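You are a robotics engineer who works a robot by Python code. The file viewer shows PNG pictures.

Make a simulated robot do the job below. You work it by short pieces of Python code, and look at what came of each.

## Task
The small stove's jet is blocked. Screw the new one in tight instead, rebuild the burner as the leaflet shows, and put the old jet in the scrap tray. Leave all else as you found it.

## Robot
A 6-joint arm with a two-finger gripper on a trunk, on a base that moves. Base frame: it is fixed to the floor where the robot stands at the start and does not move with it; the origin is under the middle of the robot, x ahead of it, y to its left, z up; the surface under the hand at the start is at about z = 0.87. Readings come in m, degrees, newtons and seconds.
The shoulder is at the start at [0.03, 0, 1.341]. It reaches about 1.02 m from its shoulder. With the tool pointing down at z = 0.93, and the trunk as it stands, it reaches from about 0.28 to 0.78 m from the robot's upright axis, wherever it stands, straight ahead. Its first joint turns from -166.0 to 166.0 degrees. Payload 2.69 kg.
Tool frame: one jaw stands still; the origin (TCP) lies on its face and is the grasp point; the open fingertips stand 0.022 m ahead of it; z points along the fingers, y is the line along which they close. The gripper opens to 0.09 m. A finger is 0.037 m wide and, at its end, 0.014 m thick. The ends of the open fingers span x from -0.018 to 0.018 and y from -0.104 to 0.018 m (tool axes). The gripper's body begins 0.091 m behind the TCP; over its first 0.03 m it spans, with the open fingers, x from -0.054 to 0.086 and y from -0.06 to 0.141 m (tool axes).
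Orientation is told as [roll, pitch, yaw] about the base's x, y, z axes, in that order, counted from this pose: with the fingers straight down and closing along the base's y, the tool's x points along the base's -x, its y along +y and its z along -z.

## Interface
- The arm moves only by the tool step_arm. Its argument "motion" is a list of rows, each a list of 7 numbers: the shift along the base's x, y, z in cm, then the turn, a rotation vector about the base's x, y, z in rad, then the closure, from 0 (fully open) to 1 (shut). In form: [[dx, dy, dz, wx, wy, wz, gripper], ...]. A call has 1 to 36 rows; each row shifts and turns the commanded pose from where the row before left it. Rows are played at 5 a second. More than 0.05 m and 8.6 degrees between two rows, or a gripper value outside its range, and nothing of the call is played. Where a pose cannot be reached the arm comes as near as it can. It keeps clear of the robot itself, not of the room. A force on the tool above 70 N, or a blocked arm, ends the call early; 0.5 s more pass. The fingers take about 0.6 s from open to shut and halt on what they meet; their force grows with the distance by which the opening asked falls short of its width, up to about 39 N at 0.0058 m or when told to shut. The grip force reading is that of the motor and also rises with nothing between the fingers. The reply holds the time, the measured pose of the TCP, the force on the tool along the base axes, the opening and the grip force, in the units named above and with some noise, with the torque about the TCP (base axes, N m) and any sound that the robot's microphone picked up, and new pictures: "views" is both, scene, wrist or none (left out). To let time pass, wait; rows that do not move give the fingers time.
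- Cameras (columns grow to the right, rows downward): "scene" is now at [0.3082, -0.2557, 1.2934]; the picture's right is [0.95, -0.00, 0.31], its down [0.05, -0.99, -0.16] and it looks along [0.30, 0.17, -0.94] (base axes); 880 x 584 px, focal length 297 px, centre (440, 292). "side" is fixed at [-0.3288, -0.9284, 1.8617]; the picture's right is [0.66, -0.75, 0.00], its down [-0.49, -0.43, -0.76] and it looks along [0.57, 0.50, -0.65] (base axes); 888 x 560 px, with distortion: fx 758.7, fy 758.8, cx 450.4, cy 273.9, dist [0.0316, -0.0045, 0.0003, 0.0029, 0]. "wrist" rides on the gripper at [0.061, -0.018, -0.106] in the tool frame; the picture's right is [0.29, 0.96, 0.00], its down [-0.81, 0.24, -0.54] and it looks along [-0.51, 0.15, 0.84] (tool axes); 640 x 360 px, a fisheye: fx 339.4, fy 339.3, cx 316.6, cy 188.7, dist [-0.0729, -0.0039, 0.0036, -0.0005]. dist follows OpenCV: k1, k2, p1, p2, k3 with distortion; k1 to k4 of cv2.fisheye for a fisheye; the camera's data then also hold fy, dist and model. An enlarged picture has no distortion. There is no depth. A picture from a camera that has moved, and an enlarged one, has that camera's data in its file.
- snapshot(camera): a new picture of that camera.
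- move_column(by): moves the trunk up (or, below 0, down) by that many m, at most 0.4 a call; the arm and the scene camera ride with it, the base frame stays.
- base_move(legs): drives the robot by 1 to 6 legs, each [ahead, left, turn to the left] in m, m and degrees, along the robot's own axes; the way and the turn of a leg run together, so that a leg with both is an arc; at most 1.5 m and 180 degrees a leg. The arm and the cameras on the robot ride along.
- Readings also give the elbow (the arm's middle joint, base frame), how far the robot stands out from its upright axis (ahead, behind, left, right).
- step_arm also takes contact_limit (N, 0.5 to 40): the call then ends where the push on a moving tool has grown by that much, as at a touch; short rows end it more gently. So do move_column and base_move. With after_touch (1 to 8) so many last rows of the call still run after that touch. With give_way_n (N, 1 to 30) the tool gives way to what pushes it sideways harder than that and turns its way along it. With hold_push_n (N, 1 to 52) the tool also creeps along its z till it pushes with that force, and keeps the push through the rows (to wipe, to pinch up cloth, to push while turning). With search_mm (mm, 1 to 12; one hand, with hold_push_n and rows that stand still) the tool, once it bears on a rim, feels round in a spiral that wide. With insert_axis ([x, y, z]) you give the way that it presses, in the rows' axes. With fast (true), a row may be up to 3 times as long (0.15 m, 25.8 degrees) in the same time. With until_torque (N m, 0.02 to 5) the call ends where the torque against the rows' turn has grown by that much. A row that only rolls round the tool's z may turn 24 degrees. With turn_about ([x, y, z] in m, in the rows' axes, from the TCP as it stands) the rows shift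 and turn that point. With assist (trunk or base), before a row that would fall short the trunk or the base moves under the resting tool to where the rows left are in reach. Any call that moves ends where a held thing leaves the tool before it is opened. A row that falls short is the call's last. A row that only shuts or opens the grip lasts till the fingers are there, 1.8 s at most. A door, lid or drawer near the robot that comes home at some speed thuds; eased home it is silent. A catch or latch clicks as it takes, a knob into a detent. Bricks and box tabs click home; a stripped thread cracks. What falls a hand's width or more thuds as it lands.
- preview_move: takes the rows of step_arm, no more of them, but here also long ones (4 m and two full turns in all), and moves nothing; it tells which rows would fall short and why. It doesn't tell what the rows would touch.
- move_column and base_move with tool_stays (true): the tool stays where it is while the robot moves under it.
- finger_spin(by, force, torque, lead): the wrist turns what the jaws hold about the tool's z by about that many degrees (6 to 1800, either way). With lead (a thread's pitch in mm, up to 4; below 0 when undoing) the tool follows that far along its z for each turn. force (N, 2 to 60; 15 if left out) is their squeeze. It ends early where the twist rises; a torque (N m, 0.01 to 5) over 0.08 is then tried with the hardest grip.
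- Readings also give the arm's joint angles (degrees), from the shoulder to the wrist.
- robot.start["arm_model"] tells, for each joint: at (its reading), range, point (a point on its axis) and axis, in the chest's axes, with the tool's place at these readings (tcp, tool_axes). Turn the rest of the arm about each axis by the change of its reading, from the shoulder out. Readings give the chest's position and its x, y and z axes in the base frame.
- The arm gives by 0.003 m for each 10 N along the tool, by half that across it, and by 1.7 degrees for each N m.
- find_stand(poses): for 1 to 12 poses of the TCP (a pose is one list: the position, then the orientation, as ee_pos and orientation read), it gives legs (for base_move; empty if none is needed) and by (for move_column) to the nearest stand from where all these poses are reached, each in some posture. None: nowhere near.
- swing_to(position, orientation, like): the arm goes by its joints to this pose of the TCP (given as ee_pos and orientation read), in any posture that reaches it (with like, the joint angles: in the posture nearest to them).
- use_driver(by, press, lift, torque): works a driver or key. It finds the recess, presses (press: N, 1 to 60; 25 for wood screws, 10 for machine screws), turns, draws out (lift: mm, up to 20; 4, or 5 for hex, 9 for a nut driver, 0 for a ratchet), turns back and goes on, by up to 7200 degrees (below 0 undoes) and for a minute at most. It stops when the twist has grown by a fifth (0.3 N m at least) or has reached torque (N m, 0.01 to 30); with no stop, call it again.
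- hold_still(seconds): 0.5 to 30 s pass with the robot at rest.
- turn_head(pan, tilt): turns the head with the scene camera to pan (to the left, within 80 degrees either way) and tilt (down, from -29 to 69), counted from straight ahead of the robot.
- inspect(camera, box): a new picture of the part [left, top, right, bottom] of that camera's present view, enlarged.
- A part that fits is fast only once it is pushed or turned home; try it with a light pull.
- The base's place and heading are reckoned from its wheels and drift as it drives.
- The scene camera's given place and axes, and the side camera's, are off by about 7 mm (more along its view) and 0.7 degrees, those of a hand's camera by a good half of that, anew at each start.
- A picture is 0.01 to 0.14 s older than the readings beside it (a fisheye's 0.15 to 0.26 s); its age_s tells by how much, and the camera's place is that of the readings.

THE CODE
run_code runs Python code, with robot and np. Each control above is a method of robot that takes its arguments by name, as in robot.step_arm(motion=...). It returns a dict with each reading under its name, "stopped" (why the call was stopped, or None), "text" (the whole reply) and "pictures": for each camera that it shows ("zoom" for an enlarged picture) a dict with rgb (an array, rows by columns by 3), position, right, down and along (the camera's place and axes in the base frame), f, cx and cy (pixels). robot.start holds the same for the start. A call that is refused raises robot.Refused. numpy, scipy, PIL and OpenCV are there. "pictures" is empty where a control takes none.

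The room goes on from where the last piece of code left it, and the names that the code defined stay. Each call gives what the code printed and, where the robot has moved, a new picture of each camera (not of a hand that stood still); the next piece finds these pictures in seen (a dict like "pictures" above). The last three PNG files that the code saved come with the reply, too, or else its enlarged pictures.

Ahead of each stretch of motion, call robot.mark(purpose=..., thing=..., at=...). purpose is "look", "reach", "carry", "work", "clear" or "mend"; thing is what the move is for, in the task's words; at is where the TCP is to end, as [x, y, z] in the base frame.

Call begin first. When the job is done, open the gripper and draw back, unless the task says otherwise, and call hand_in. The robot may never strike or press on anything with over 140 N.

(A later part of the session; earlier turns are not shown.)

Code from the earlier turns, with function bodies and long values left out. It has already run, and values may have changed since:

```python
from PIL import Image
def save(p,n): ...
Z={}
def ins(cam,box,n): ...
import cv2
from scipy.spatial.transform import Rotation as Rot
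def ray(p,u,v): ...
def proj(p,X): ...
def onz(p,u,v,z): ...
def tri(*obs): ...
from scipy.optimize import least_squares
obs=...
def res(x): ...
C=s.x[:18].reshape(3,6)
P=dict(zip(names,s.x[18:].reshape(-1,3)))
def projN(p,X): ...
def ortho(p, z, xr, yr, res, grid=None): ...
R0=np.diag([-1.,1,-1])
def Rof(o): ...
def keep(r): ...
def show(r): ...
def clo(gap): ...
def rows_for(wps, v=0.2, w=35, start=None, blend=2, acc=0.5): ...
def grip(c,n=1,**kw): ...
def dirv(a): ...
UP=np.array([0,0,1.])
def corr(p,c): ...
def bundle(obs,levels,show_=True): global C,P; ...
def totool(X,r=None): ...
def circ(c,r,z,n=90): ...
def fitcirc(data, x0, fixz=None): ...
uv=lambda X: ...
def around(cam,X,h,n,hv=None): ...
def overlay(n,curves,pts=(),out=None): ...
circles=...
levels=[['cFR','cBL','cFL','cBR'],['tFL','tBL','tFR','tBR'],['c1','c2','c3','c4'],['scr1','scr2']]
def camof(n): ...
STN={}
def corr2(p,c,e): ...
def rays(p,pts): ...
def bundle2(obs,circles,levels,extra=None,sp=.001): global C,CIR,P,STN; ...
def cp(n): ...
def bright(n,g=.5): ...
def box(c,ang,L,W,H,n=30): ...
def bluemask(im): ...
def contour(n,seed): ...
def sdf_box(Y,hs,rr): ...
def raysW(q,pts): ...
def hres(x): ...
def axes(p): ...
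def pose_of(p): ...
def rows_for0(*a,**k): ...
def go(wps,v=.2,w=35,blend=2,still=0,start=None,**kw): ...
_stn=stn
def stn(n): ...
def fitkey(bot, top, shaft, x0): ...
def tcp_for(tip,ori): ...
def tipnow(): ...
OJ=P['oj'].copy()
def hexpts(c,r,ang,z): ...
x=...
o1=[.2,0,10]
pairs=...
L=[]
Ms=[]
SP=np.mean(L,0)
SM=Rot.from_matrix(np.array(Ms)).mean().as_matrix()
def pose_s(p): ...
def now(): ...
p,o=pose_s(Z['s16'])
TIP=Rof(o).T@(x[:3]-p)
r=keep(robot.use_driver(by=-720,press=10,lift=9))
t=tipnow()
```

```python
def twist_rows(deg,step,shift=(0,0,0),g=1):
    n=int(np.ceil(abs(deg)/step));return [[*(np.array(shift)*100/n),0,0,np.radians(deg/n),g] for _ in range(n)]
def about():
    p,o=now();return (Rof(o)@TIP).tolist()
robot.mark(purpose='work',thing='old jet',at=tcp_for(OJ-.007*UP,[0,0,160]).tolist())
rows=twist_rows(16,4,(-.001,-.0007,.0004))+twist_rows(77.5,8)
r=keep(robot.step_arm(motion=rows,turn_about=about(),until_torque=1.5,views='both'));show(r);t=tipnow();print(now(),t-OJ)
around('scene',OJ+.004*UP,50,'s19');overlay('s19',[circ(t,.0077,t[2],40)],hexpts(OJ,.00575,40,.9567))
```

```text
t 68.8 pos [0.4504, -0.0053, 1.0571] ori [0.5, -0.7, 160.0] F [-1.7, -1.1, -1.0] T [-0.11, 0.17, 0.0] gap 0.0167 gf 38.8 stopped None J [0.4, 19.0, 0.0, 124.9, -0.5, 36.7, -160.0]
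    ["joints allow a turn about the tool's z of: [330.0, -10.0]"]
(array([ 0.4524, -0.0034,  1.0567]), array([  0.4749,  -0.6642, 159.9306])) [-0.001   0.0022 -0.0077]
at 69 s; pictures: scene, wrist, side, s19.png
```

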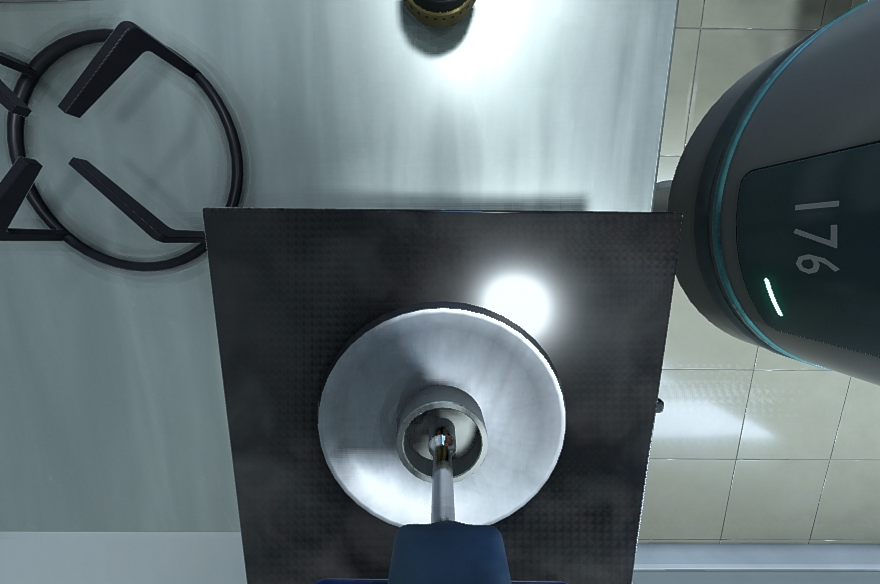

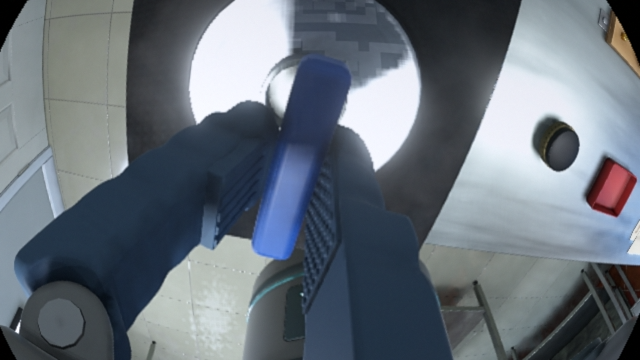

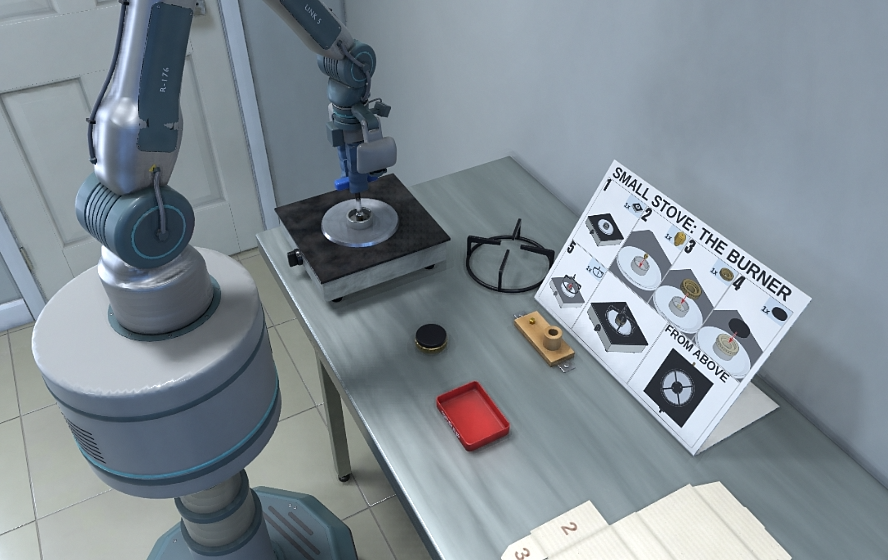

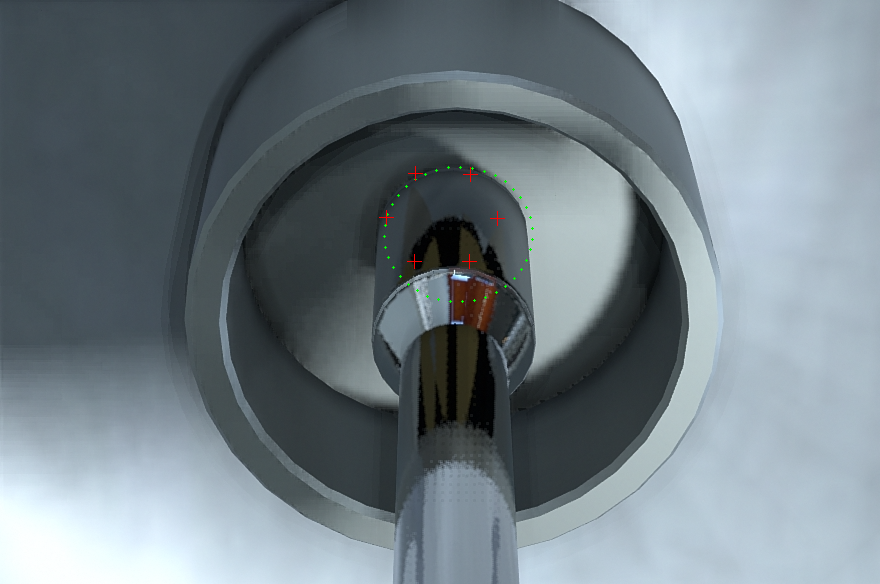

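```python
def edgepts(n,c,r,z,angs,win=10,sign=0):
    q=cp(n);g=cv2.GaussianBlur(cv2.cvtColor(q['rgb'],cv2.COLOR_RGB2GRAY).astype(np.float32),(0,0),1);out=[]
    for a in angs:
        d=dirv(a);X=np.array([c[0],c[1],z])+r*d;u0=proj(q,X);T=proj(q,X+.0005*dirv(a+90))-u0;N=np.array([T[1],-T[0]]);N/=np.linalg.norm(N)
        if N@(proj(q,X+.0005*d)-u0)<0:N=-N
        s=np.arange(-win,win+.01,.25);pts=(u0+s[:,None]*N).astype(np.float32)
        if pts.min()<2 or pts[:,0].max()>g.shape[1]-3 or pts[:,1].max()>g.shape[0]-3:continue
        v=cv2.remap(g,pts[:,0:1],pts[:,1:2],cv2.INTER_LINEAR).ravel();dv=np.gradient(v);dv=np.abs(dv) if sign==0 else dv*sign
        k=dv.argmax()
        if 2<k<len(s)-3 and dv[k]>.6:out.append(tuple(pts[k].astype(float)))
    return out
def drawpts(n,pts):
    im=Z[n]['rgb'].copy()
    for u,v in pts:cv2.circle(im,(int(round(u)),int(round(v))),2,(255,0,0),-1)
    return im
man={'s16':[(440,72),(350,93),(275,155),(230,235),(222,290),(240,355),(540,95),(620,155),(665,235),(671,285),(650,360)],
's17':[(440,81),(340,103),(260,165),(212,250),(203,305),(222,385),(548,104),(630,168),(678,255),(687,305),(668,385)],
's18':[(455,94),(355,115),(275,177),(229,262),(221,315),(240,395),(555,113),(637,175),(682,260),(691,312),(672,395)],
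's19':[(455,108),(355,128),(275,190),(228,275),(220,325),(238,405),(555,128),(637,192),(681,275),(689,328),(670,408)]}
print(fitcirc([('s16',man['s16']),('s17',man['s17'])],[.455,.002,.022,.97],fixz=.9701))
for n in man:print(n,fitcirc([(n,man[n])],[.455,.002,.022,.97],fixz=.9701)[0])
ims=[];EP={}
for n in['s10','s16','s18','s19']:
    c=fitcirc([(n,man[n])],[.455,.002,.022,.97],fixz=.9701)[0] if n in man else [.4553,.0025,.0222]
    y=pose_s(Z[n])[1][2]
    EP[n]=edgepts(n,c,c[2],.9701,np.arange(-80,81,8)+y+90,win=5,sign=1);ims.append(drawpts(n,EP[n]))
    print(n,fitcirc([(n,EP[n])],[.455,.002,.022,.97],fixz=.9701))
Image.fromarray(np.vstack([np.hstack(ims[:2]),np.hstack(ims[2:])])).save('a.png')
```

```text
(array([0.4555, 0.002 , 0.0224, 0.97  ]), array([ 0.22,  0.11, -0.49, -0.14,  0.19, -0.02, -0.2 , -0.32,  0.07,  0.19, -0.05,  0.34,  0.26, -0.16, -0.08,  0.12,  0.03,  0.15, -0.27, -0.13,  0.15,
        0.03]))
s16 [0.4555 0.0019 0.0224 0.97  ]
s17 [0.4555 0.0021 0.0224 0.97  ]
s18 [0.4566 0.003  0.0226 0.97  ]
s19 [0.455  0.0053 0.0226 0.97  ]
s10 (array([0.4551, 0.0024, 0.0226, 0.97  ]), array([-0.01, -0.04,  0.06, -0.01, -0.01,  0.01,  0.03, -0.01, -0.03,  0.05, -0.04,  0.  ,  0.04, -0.01, -0.04, -0.03,  0.04, -0.01, -0.03,  0.03]))
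s16 (array([0.4554, 0.0021, 0.0226, 0.97  ]), array([-0.02, -0.  ,  0.02,  0.01, -0.04,  0.04, -0.01,  0.02, -0.  ,  0.01,  0.  , -0.02, -0.03,  0.02,  0.02]))
s18 (array([0.4562, 0.0031, 0.0225, 0.97  ]), array([ 0.08,  0.16, -0.41,  0.03,  0.05,  0.07,  0.03, -0.06,  0.03,  0.08,  0.01, -0.03,  0.05, -0.02, -0.06, -0.04,  0.04, -0.02, -0.05,  0.05,  0.03]))
s19 (array([0.4547, 0.005 , 0.0223, 0.97  ]), array([ 0.02, -0.05,  0.  ,  0.04, -0.06, -0.03,  0.06,  0.06,  0.04,  0.08, -0.07, -0.02, -0.13, -0.01,  0.02, -0.  ,  0.03,  0.09, -0.01, -0.04]))
at 69 s; pictures: a.png
```

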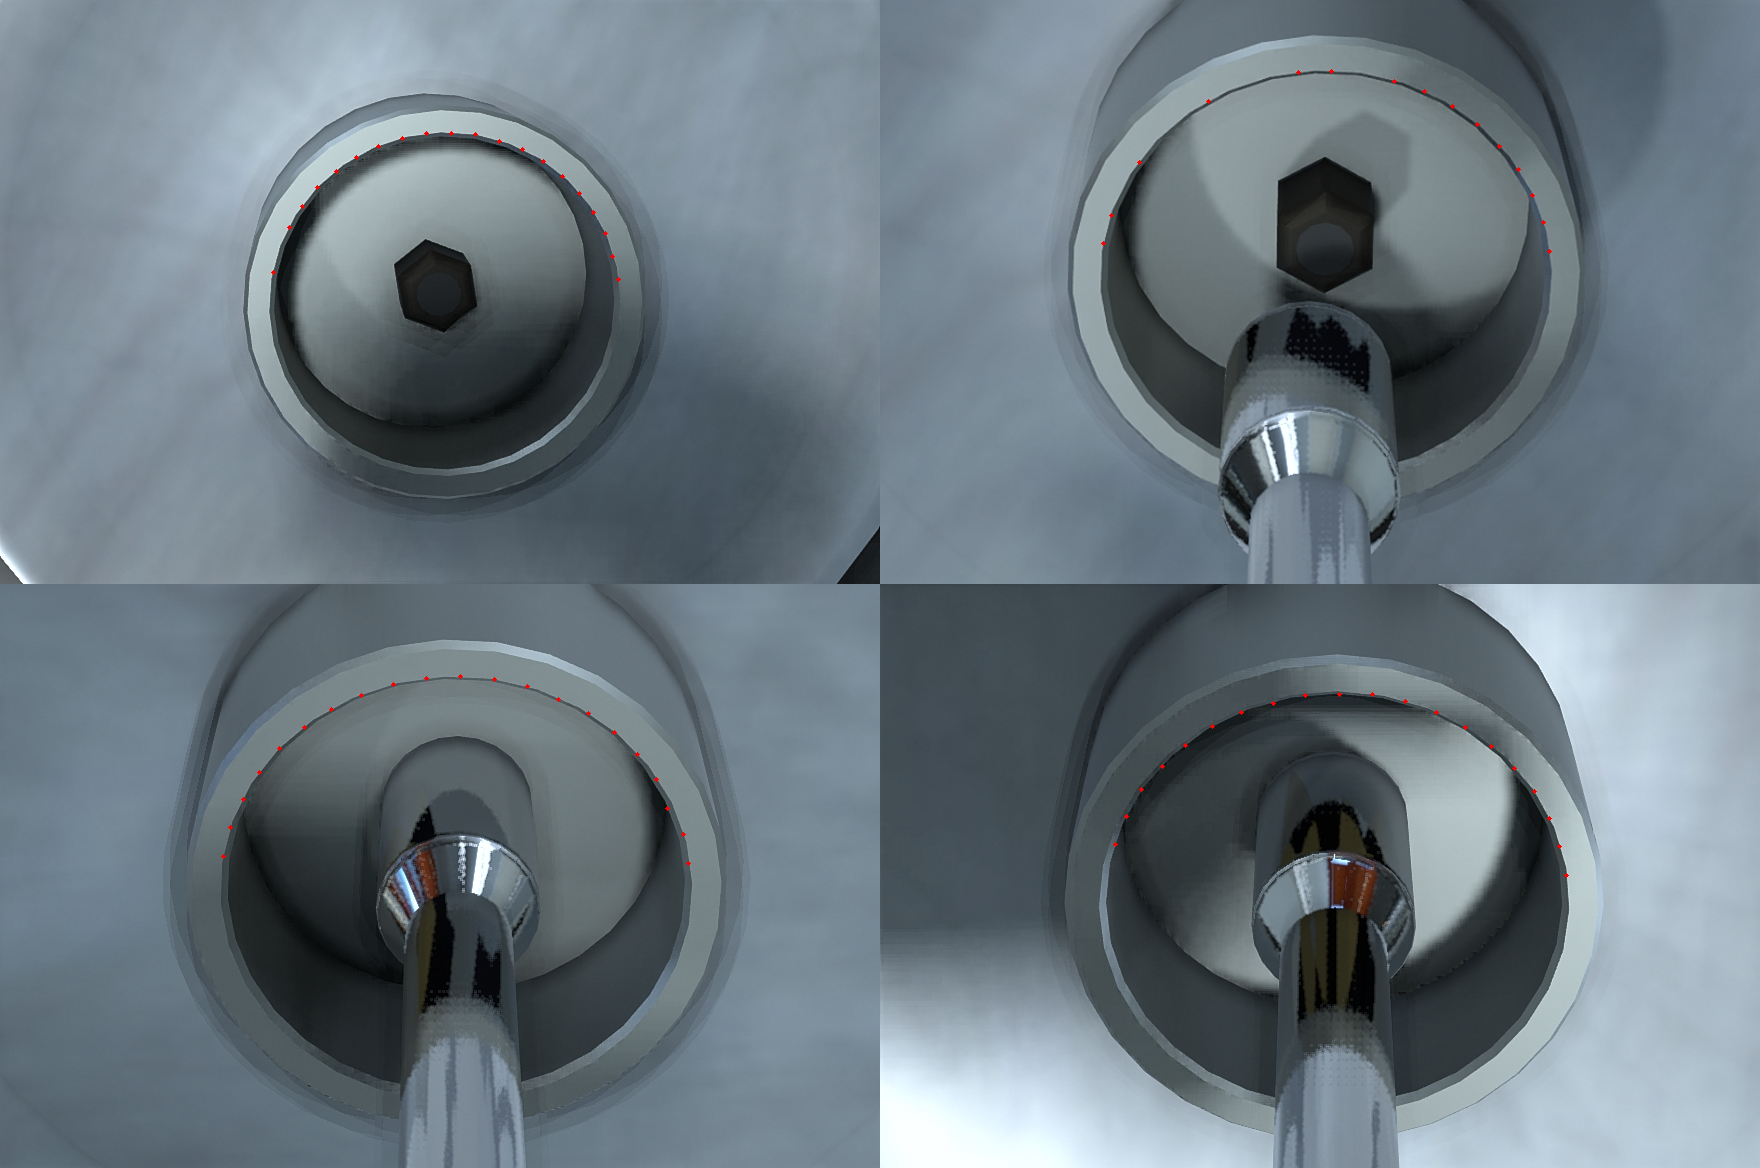

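```python
circles['cupin']=([.455,.003,.0225,.970],[(n,EP[n][::2]) for n in['s10','s16','s18','s19']]+[('s17',man['s17'][1:-1:2])])
obs['oj']+=[('s16',445,249),('d16',454,360)]
def extra(X,K):
    return list((X['oj'][:2]-K['cupin'][:2])/.00015)+[(K['cupin'][3]-K['crownbot'][3])/.0003]
def stn(n):
    k=_stn(n)
    if n[0]=='w':return 100+k
    return k
_b2=bundle2
import inspect as _i
def bundle3(obs,circles,levels,extra):
    global C,P,STN,CIR
    names=list(obs);cn=list(circles)
    pics=sorted({n for k in names for n,u,v in obs[k]}|{n for k in cn for n,_ in circles[k][1]})
    sts=sorted({stn(n) for n in pics if n[0]!='d'})
    X0=np.array([tri(*[(Z[n],u,v) for n,u,v in obs[k]])[0] for k in names])
    RY={(k,i):rays(Z[n],[(u,v)])[0] for k in names for i,(n,u,v) in enumerate(obs[k])}
    RC={(k,i):rays(Z[n],pts) for k in cn for i,(n,pts) in enumerate(circles[k][1])}
    a=30;b=a+6*len(sts);c=b+3*len(names)
    def un(x):return x[:a].reshape(5,6),dict(zip(sts,x[a:b].reshape(-1,6))),dict(zip(names,x[b:c].reshape(-1,3))),dict(zip(cn,x[c:].reshape(-1,4)))
    def res(x,lab=None):
        Cc,E,X,K=un(x);r=[];Q={}
        for n in pics:
            q=corr2(Z[n],Cc[camof(n)],None if n[0]=='d' else E[stn(n)]);Q[n]=(q['position'],np.stack([q['right'],q['down'],q['along']],1))
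        for k in names:
            for i,(n,u,v) in enumerate(obs[k]):
                o,M=Q[n];w=M.T@(X[k]-o);d=np.linalg.norm(w);e=w/d-RY[k,i]/np.linalg.norm(RY[k,i])
                e=e/np.hypot(1.0/Z[n]['f'],(.0006 if k[0]=='c' or k=='tab' else .00015)/d);r+=list(e)
                if lab is not None and np.linalg.norm(e)>2.5:lab.append((k,n,round(np.linalg.norm(e),1)))
        for k in cn:
            for i,(n,pts) in enumerate(circles[k][1]):
                o,M=Q[n];D=RC[k,i]@M.T;Y=o+D*((K[k][3]-o[2])/D[:,2])[:,None]
                e=(np.linalg.norm(Y[:,:2]-K[k][:2],axis=1)-K[k][2])/(.0004 if n[0]=='d' else .00025);r+=list(e)
        for i,s in enumerate([1,1,.55,1,1]):
            r+=list(Cc[i,:3]/(np.array([.004,.004,.007])*s))+list(Cc[i,3:]/(.008*s))
        for k,e in E.items():r+=list(e[:3]/(.0012 if k>=100 else .00015))+list(e[3:]/(.002 if k>=100 else .0004))
        for g in levels:
            z=np.array([X[k][2] for k in g]);r+=list((z-z.mean())/.0004)
        r+=extra(X,K)
        return np.array(r)
    s=least_squares(res,np.r_[np.zeros(b),X0.ravel(),np.ravel([circles[k][0] for k in cn])],loss='soft_l1',x_scale=.001)
    C,STN,P,CIR=un(s.x);lab=[];res(s.x,lab)
    print('cost',s.cost,len(s.fun),lab);print(C)
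    for k,v in STN.items():print('stn',k,v)
    for k,v in {**P,**CIR}.items():print(k,v)
bundle3(obs,circles,levels+[['ojB','ojC','ojD','ojE']],extra)
KEYOBS=([('s16',[(428,302),(390,310),(360,335),(470,312),(498,337)]),('d16',[(440,295),(410,290),(393,277),(470,290),(495,274)])],
 [('s16',[(430,408),(385,420),(350,452),(478,422),(510,455),(338,495),(520,500)]),('d16',[(435,204),(400,198),(470,197),(378,175),(492,165)])],
 [('s16',[(368,580),(492,580)],7),('d16',[(382,10),(457,10),(391,100),(464,100)],7),('s16',[(343,380),(513,380)],5),('d16',[(385,235),(497,225)],5)])
x,e=fitkey(*KEYOBS,x);p,o=pose_s(Z['s16']);TIP=Rof(o).T@(x[:3]-p-STN[16][:3]);print('TIP',TIP,x);OJ=P['oj'].copy()
for n in['s17','s18','s19']:
    p,o=pose_s(Z[n]);print(n,p+Rof(o)@TIP-OJ)
```

```text
cost 58.0212510210715 689 []
[[-0.0035 -0.0065 -0.0016  0.0003 -0.0014 -0.0137]
 [-0.002  -0.0017 -0.0036 -0.0039 -0.0002 -0.0003]
 [ 0.0006 -0.      0.0017 -0.0019 -0.0021  0.0017]
 [-0.0024 -0.0041 -0.0019  0.0042 -0.0044 -0.0135]
 [-0.0029 -0.0049 -0.0011  0.0024 -0.0012 -0.0176]]
stn 0 [ 0.     -0.      0.     -0.0001 -0.0001  0.    ]
stn 4 [ 0.     -0.0001  0.0001 -0.0002 -0.0001 -0.0001]
stn 5 [ 0. -0. -0.  0. -0.  0.]
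stn 6 [ 0.     -0.      0.     -0.0001 -0.      0.    ]
stn 8 [-0.      0.0001 -0.      0.0001  0.     -0.    ]
stn 10 [-0.     -0.0001 -0.     -0.0001  0.      0.    ]
stn 12 [-0.      0.     -0.      0.      0.0001  0.    ]
stn 14 [ 0.      0.      0.      0.0001 -0.      0.0001]
stn 15 [-0.      0.     -0.      0.      0.0001  0.    ]
stn 16 [ 0.  0. -0.  0. -0.  0.]
stn 17 [-0.0001  0.     -0.      0.0001  0.0001 -0.    ]
stn 18 [ 0.0001  0.0001  0.      0.0001 -0.0001  0.0001]
stn 19 [ 0.     -0.0001 -0.     -0.0001 -0.     -0.    ]
stn 100 [-0.001  -0.0002 -0.0002 -0.0014  0.0004 -0.0003]
stn 104 [ 0.0005 -0.0005  0.0003  0.0002 -0.0011  0.0002]
stn 106 [-0.0001  0.0009  0.0003  0.0004  0.0001 -0.0003]
stn 108 [ 0.0003  0.0011 -0.0003  0.0015  0.0003  0.0007]
stn 110 [-0.0008  0.0004 -0.0002  0.0003  0.0004 -0.0003]
stn 112 [ 0.0012  0.0005 -0.0001  0.0003 -0.0006 -0.0002]
stn 114 [ 0.0001 -0.0002  0.0002 -0.0002 -0.     -0.    ]
stn 115 [ 0.0001  0.0003  0.      0.0002 -0.0001 -0.    ]
cFR [ 0.2847 -0.0737  0.9491]
cBL [0.6248 0.0794 0.9495]
cFL [0.3727 0.1701 0.9493]
jet [ 0.5106 -0.3858  0.8933]
c1 [ 0.4948 -0.357   0.8844]
c2 [ 0.5414 -0.3735  0.8844]
c3 [ 0.4544 -0.4692  0.8844]
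c4 [ 0.5008 -0.4861  0.8845]
tube [ 0.4892 -0.445   0.9157]
scr1 [ 0.5223 -0.3538  0.8763]
scr2 [ 0.4732 -0.4891  0.8765]
tFR [ 0.4367 -0.0052  1.005 ]
tBL [0.4734 0.0119 1.0053]
tFL [0.4468 0.0216 1.0053]
tBR [ 0.4636 -0.0153  1.0048]
tab [0.3512 0.2242 0.868 ]
cBR [ 0.5369 -0.1631  0.9493]
oj [0.4548 0.0034 0.9652]
ojB [0.4601 0.0015 0.964 ]
ojC [0.4591 0.0071 0.964 ]
ojD [0.4538 0.009  0.9639]
ojE [0.4494 0.0055 0.964 ]
ojbE [0.4494 0.0054 0.9571]
crownbot [0.4552 0.0034 0.0287 0.9705]
capbot [0.4555 0.0033 0.0271 0.9814]
captop [0.4549 0.0033 0.0271 0.9898]
cupin [0.4547 0.0035 0.0224 0.9708]
TIP [ 0.0004 -0.0079  0.0992] [ 0.4533  0.0015  0.9842 -0.0007  0.0013  0.0078  0.0155  0.005 ]
s17 [0.0009 0.0004 0.0042]
s18 [ 0.0006  0.0001 -0.0082]
s19 [-0.0006  0.0001 -0.0077]
at 69 s; pictures: none, as the robot has not moved
```

```python
rows=[[0,0,.5,0,0,0,1],[0,0,.6,0,0,0,1],[0,0,.2,0,0,np.radians(-10),1]]+twist_rows(-280,22)+twist_rows(-10,10)+[[0]*6+[1]]
try:
    r=keep(robot.step_arm(motion=rows,turn_about=about(),views='both'))
except robot.Refused as e:
    print('refused',e);r=keep(robot.step_arm(motion=rows,turn_about=about(),fast=True,views='both'))
show(r);t=tipnow();print(now(),t-OJ)
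around('scene',OJ+.004*UP,50,'s20');overlay('s20',[circ(t,.0077,t[2],40)],[OJ]);bright('s20') if 0 else None
around('side',OJ+.012*UP,20,'d20');overlay('d20',[circ(t,.0077,t[2],40)],[OJ])
```

```text
refused row 3 steps farther than a row can; nothing moved
t 72.8 pos [0.4587, -0.0021, 1.0714] ori [0.4, -0.4, -140.0] F [0.4, 0.3, -0.8] T [-0.01, -0.02, -0.01] gap 0.0167 gf 38.8 stopped None J [0.1, 17.9, 0.0, 123.8, -0.8, 38.2, 140.6]
    ["joints allow a turn about the tool's z of: [30.0, -310.0]"]
(array([ 0.4584, -0.0013,  1.0699]), array([   0.3083,   -0.3433, -140.062 ])) [-0.0012  0.0008  0.0055]
at 73 s; pictures: scene, wrist, side, s20.png, d20.png
```

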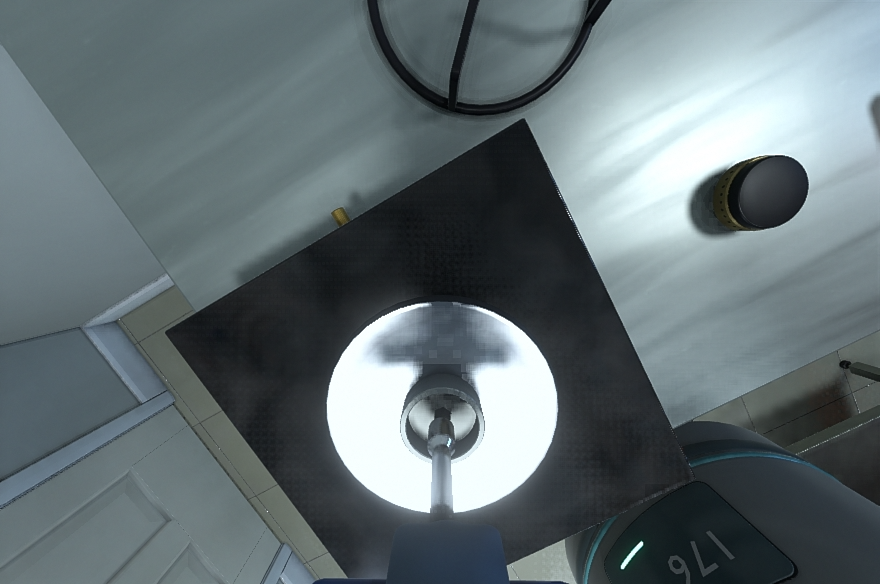

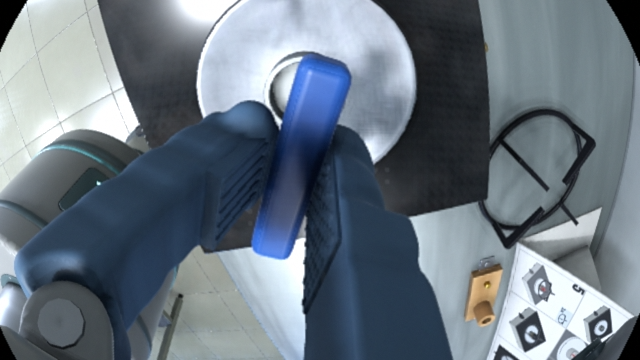

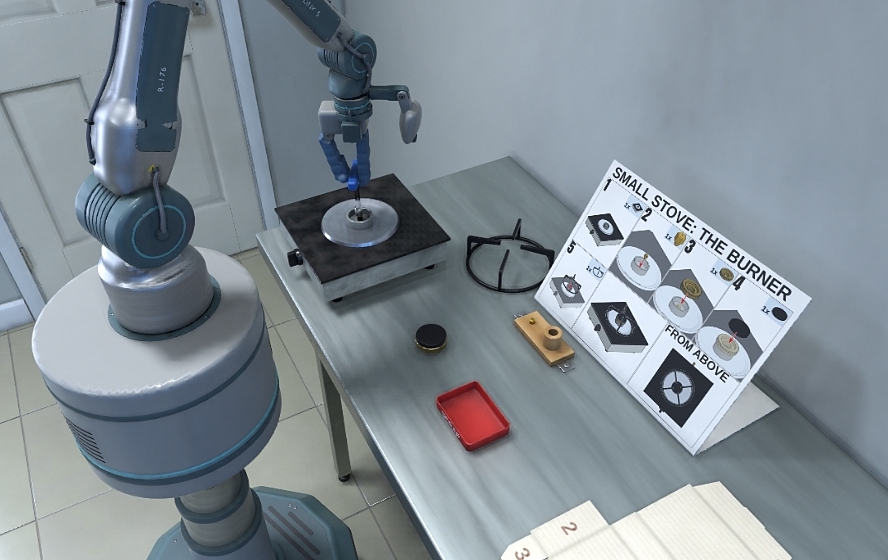

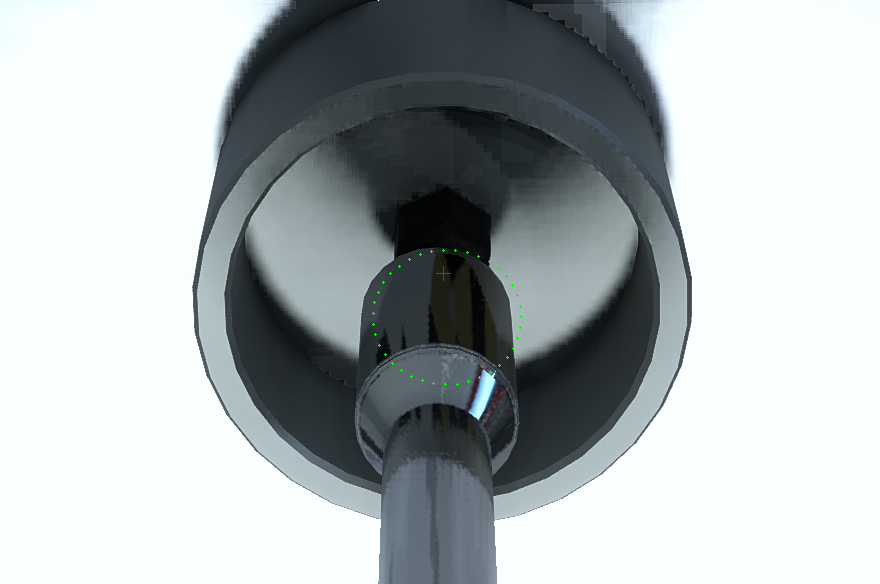

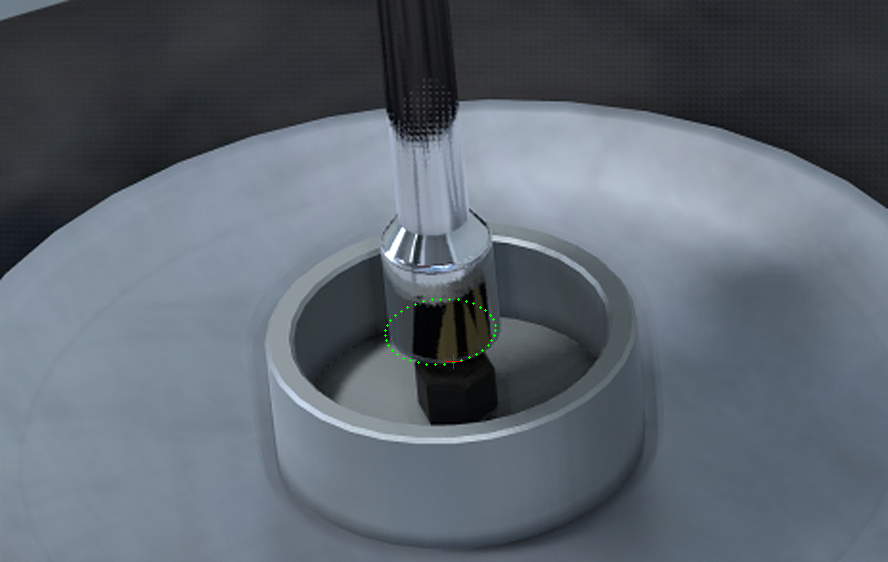

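```python
x,e=fitkey([('s20',[(437,248),(395,257),(366,288),(480,258),(507,292)]),('d20',[(442,362),(410,357),(388,340),(475,357),(497,338)])],
 [('s20',[(436,345),(385,360),(358,398),(490,362),(516,403)]),('d20',[(437,271),(400,264),(475,263),(381,240),(493,235)])],
 [('s20',[(379,580),(496,580)],7),('d20',[(377,10),(449,10),(394,200),(467,200)],7),('s20',[(360,330),(513,330)],5),('d20',[(384,300),(497,300)],5)],[*t,0,0,.0078,.0155,.005])
p,o=now();print(x,e);a=np.array([x[3],x[4],1.]);print('tip',Rof(o).T@(x[:3]-p),'axis',Rof(o).T@(-a/np.linalg.norm(a)),'off',x[:3]-OJ)
# has the handle moved in the wrist picture?
a=Z['w15f']['rgb'][30:290,220:380];b=seen['wrist']['rgb'][30:290,220:380]
Image.fromarray(np.hstack([a,b])).resize((960,780),Image.LANCZOS).save('a.png')
ins('scene',[300,400,590,584],'s20k')
```

```text
[ 0.4546  0.0048  0.9701  0.004  -0.0025  0.0077  0.0158  0.0049] [-0.48 -0.16  0.09 -0.13 -0.04 -0.11 -0.1   0.19  0.43  0.27 -0.46 -0.17  0.01 -0.3  -0.13  0.03 -0.3   0.71 -0.25  0.41  0.03 -0.13  0.03 -0.11  0.17  0.02
  0.12  0.09  0.1   0.16]
tip [ 0.0015 -0.0077  0.0997] axis [ 0.0046 -0.0099  0.9999] off [-0.0002  0.0013  0.0049]
at 73 s; pictures: a.png, s20k.png
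```

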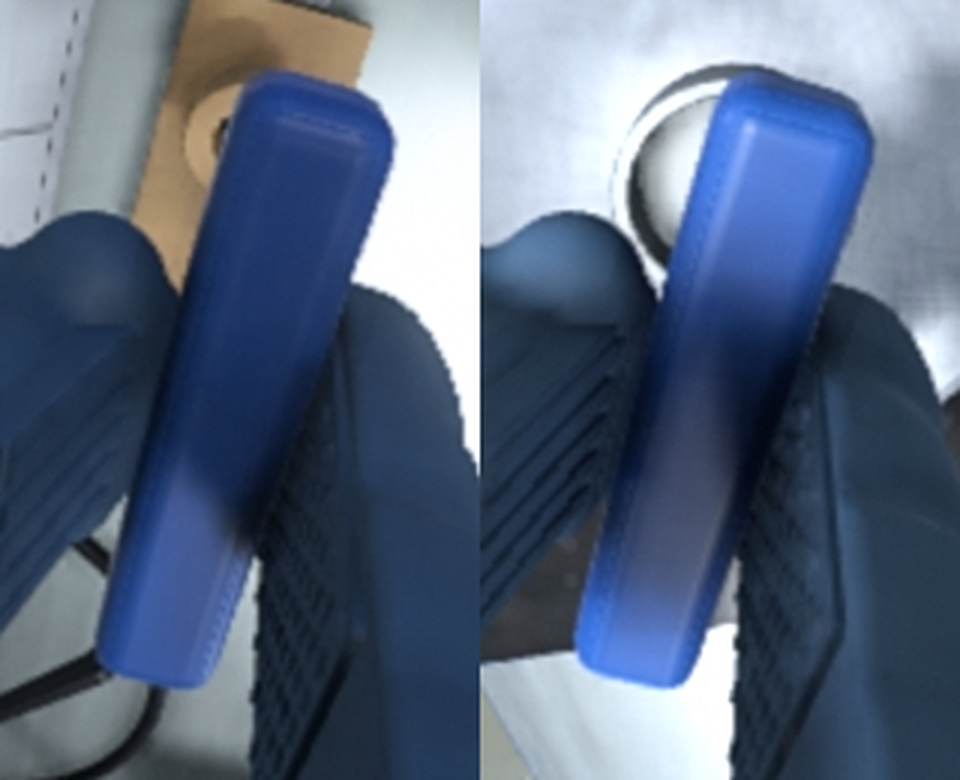

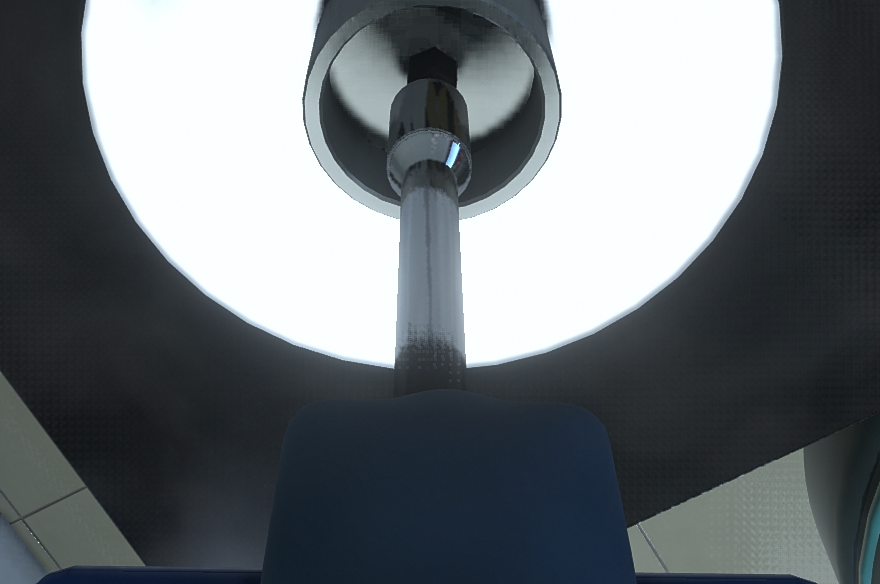

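```python
KB=[410,400,476,500]
def keytip(verbose=False,rng=.003):
    # edge fit of the socket's outline in the scene camera; returns tip in the tool frame (z kept)
    q=robot.inspect(camera='scene',box=KB)['pictures']['zoom'];Z['sk']=q;p,o=pose_s(q);R=Rof(o);q=corr(q,C[0])
    g=cv2.GaussianBlur(np.sqrt(q['rgb'].astype(np.float32)).mean(2),(0,0),1.2)
    gx=cv2.Sobel(g,cv2.CV_32F,1,0)/8;gy=cv2.Sobel(g,cv2.CV_32F,0,1)/8
    def curves(tx,ty):
        tip=np.array([tx,ty,.0994]);ax=tip-np.array([.0004,-.0079,.005]);ax/=np.linalg.norm(ax);cs=[]
        a=np.radians(np.linspace(10,170,40));ring=np.stack([np.cos(a),np.sin(a),0*a],1)
        cs.append(tip+.0078*ring);cs.append(tip-.0156*ax+.0078*ring)
        for s in(-1,1):
            cs.append(tip+[s*.0078,.0005,0]-np.linspace(.001,.014,15)[:,None]*ax);cs.append(tip+[s*.005,.0003,0]-np.linspace(.028,.05,20)[:,None]*ax)
        return [projN(q,p+c@R.T) for c in cs]
    def score(tx,ty):
        s=0
        for c in curves(tx,ty):
            T=np.gradient(c,axis=0);N=np.stack([T[:,1],-T[:,0]],1);N/=np.linalg.norm(N,axis=1)[:,None];c=c.astype(np.float32)
            v=np.abs(cv2.remap(gx,c[:,0:1],c[:,1:2],1).ravel()*N[:,0]+cv2.remap(gy,c[:,0:1],c[:,1:2],1).ravel()*N[:,1]);s+=np.minimum(v,.3).sum()
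        return s
    best=max(((score(a,b),a,b) for a in TIP[0]+np.arange(-rng,rng,.0002) for b in TIP[1]+np.arange(-.0014,.0015,.0002)))
    best=max(((score(a,b),a,b) for a in best[1]+np.arange(-.0002,.00021,.00005) for b in best[2]+np.arange(-.0002,.00021,.00005)))
    if verbose:
        im=q['rgb'].copy()
        for c in curves(*best[1:]):
            for u,v in c:cv2.circle(im,(int(round(u)),int(round(v))),1,(0,255,0),-1)
        Image.fromarray(im).save('k.png')
    return np.array([best[1],best[2],.0994])
TIP=keytip(True);print(TIP,tipnow()-OJ)
RISE=.0003
def seat(z,lim=5,c=None):
    c=OJ if c is None else c
    t=tipnow();d=np.array([c[0],c[1],z])-t
    rows=[[d[0]*100,d[1]*100,-.1,0,0,0,1]];n=3;rows+=[[0,0,(d[2]*100+.1)/n,0,0,0,1]]*n
    r=keep(robot.step_arm(motion=rows,contact_limit=lim));show(r);t=tipnow();print('  tip',t-OJ);return r,t
r,t=seat(.9571+RISE+.001)
```

```text
[ 0.0017 -0.0078  0.0994] [-0.0001  0.0016  0.0053]
t 74.0 pos [0.4583, -0.0042, 1.058] ori [0.4, -0.4, -139.9] F [0.8, -0.7, -2.5] T [-0.1, -0.03, 0.0] gap 0.0167 gf 38.6 stopped None J [0.2, 19.2, 0.0, 124.2, -1.0, 36.4, 140.5]
    ["joints allow a turn about the tool's z of: [30.0, -310.0]"]
  tip [ 0.0001  0.0002 -0.0067]
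at 74 s; pictures: scene, wrist, side, k.png
```

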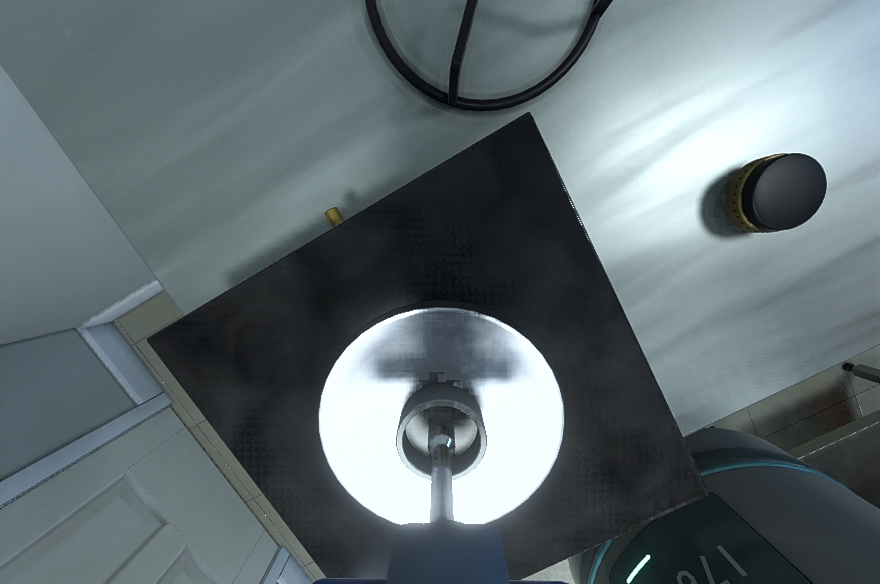

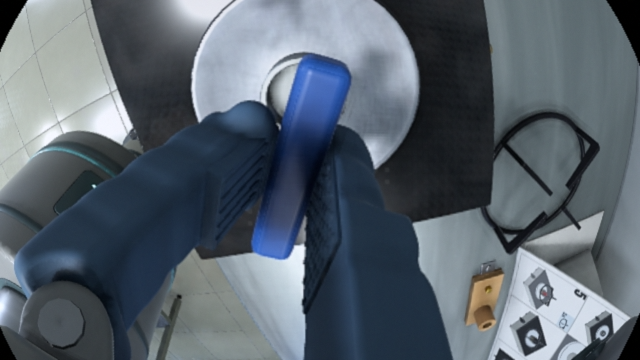

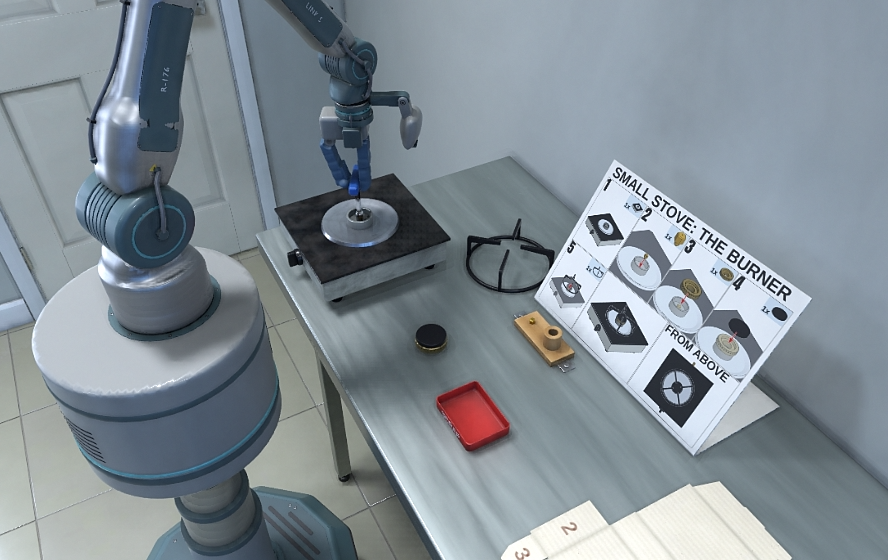

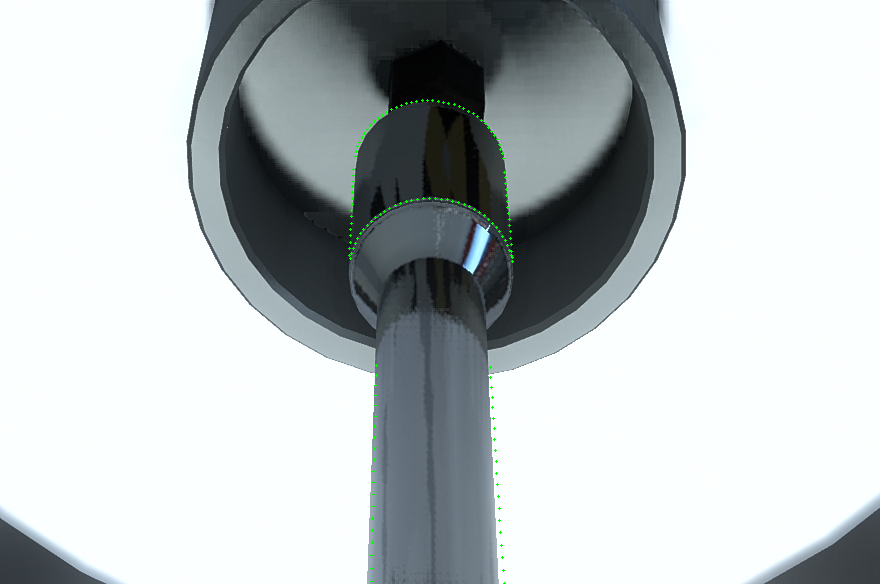

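```python
def stroke(deg,dz,lift=0,step=20,**kw):
    s=np.sign(deg);body=abs(deg)-20;n=int(np.ceil(body/step))
    ang=[10]+[body/n]*n+[10]
    rows=[[0,0,dz*100*a/abs(deg),0,0,s*np.radians(a),1] for a in ang]
    if lift:rows+=[[0,0,lift*50,0,0,0,1]]*2+[[0]*6+[1]]
    r=keep(robot.step_arm(motion=rows,turn_about=about(),fast=True,**kw));show(r);return r
def look(k,h=50):
    global TIP
    TIP=keytip();t=tipnow();print('TIP',TIP,'tip-jet',t-OJ,now()[1])
    around('scene',OJ+.004*UP,h,'s%d'%k);bright('s%d'%k,.6)
    around('side',OJ+.008*UP,14,'d%d'%k);bright('d%d'%k,.6)
robot.mark(purpose='work',thing='old jet',at=tcp_for(OJ+.005*UP,[0,0,160]).tolist())
r=stroke(300,.0008,.011);look(21)
```

```text
t 78.1 pos [0.4525, -0.0048, 1.0707] ori [0.0, -0.5, 159.9] F [-0.3, 0.4, -1.4] T [-0.01, -0.01, 0.02] gap 0.0167 gf 38.6 stopped None J [0.7, 17.5, 0.0, 124.5, 0.1, 38.4, -160.7]
    ["joints allow a turn about the tool's z of: [330.0, -10.0]"]
TIP [ 0.0013 -0.0077  0.0994] tip-jet [ 0.0016 -0.0003  0.0051] [  0.0637  -0.4852 159.8772]
at 78 s; pictures: scene, wrist, side, s21.png, d21.png
```

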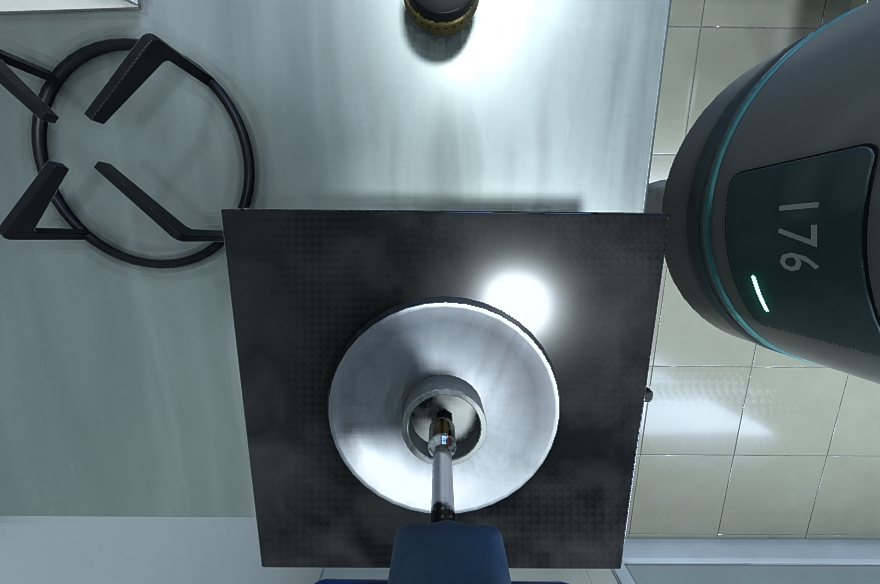

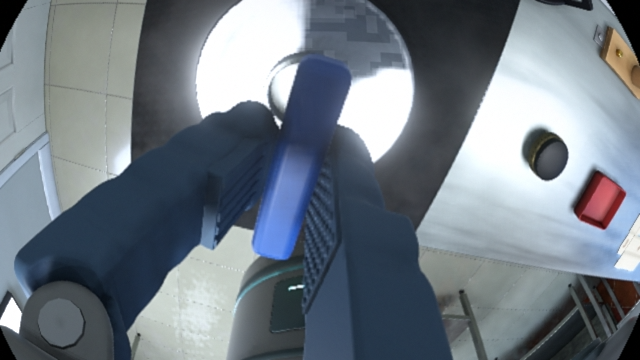

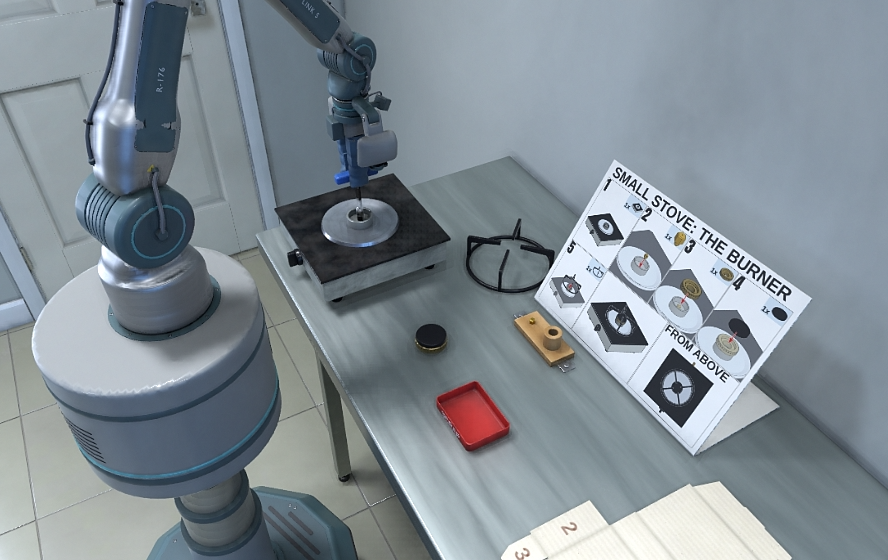

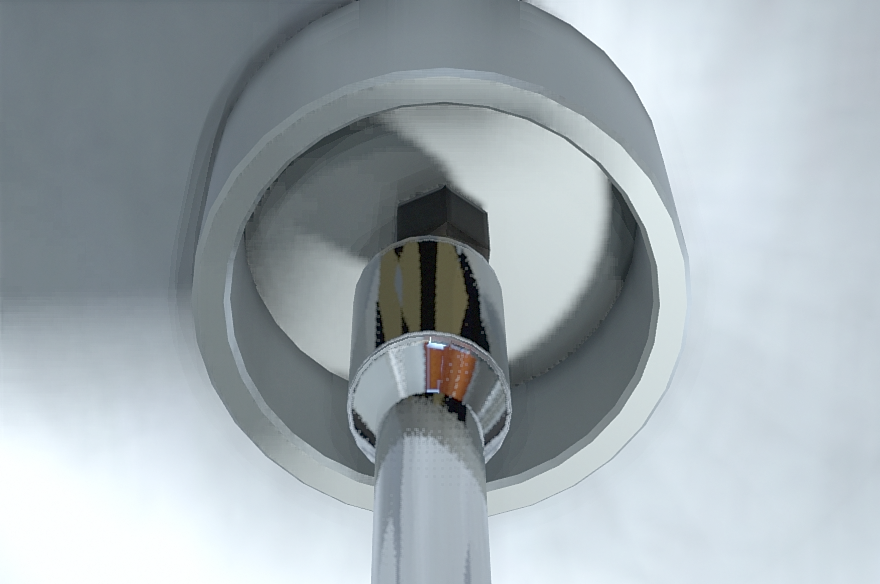

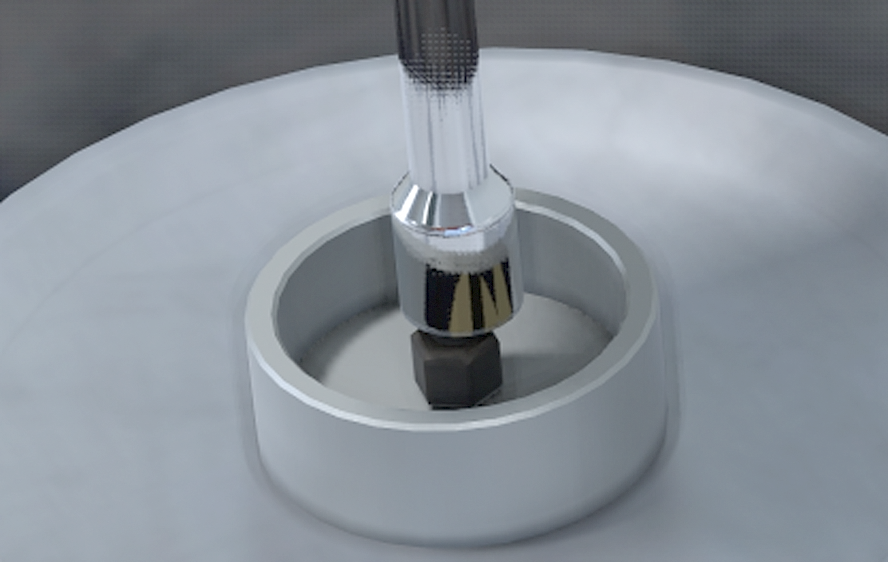

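```python
def zat(n,u,v,X):
    o,d=ray(cp(n),u,v);s=((np.array(X)[:2]-o[:2])@d[:2])/(d[:2]@d[:2]);return (o+s*d)[2]
print('rise',zat('s21',444,185,OJ+.00575*dirv(250))-.9571,zat('d21',474,405,OJ+.00575*dirv(250))-.9571,zat('d21',429,402,OJ+.00575*dirv(190))-.9571)
def about():
    p,o=now();return (Rof(o)@(TIP+[.0003,-.0013,0])).tolist()
def swing(deg,step=24):
    s=np.sign(deg);body=abs(deg)-24;n=int(np.ceil(body/step));ang=[12]+[body/n]*n+[12]
    r=keep(robot.step_arm(motion=[[0,0,0,0,0,s*np.radians(a),1] for a in ang],turn_about=about(),fast=True));show(r);print('  tip',tipnow()-OJ);return r
RISE=.0012
r=swing(-300);r,t=seat(.9571+RISE+.001)
if r['stopped'] is None:
    r=stroke(300,.0008,.011);look(22)
```

```text
rise 0.0012633523143475989 0.0014800538516137607 0.0018411776489068998
t 81.3 pos [0.4608, -0.0032, 1.0702] ori [0.3, -0.3, -139.9] F [-0.5, 0.5, 0.2] T [0.02, 0.01, -0.01] gap 0.0167 gf 38.4 stopped None J [0.2, 18.2, 0.0, 123.4, -0.7, 38.3, 140.2]
    ["joints allow a turn about the tool's z of: [30.0, -310.0]"]
  tip [0.0013 0.0005 0.0048]
t 82.7 pos [0.4586, -0.0055, 1.065] ori [0.1, -0.3, -139.9] F [-0.6, 1.3, 0.2] T [0.06, 0.07, 0.01] gap 0.0167 gf 39.2 stopped stopped in row 4: the force on the tool changed by as much as was asked; the commanded pose now lies on the row's line, as far along as the tool got J [0.4, 18.7, 0.0, 123.8, -0.5, 37.5, 139.8]
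    ["joints allow a turn about the tool's z of: [30.0, -310.0]", "stopped in row 4: the force on the tool changed by as much as was asked; the commanded pose now lies on the row's line, as far along as the tool got"]
  tip [-0.0002 -0.0002 -0.0008]
at 83 s; pictures: scene, wrist, side
```

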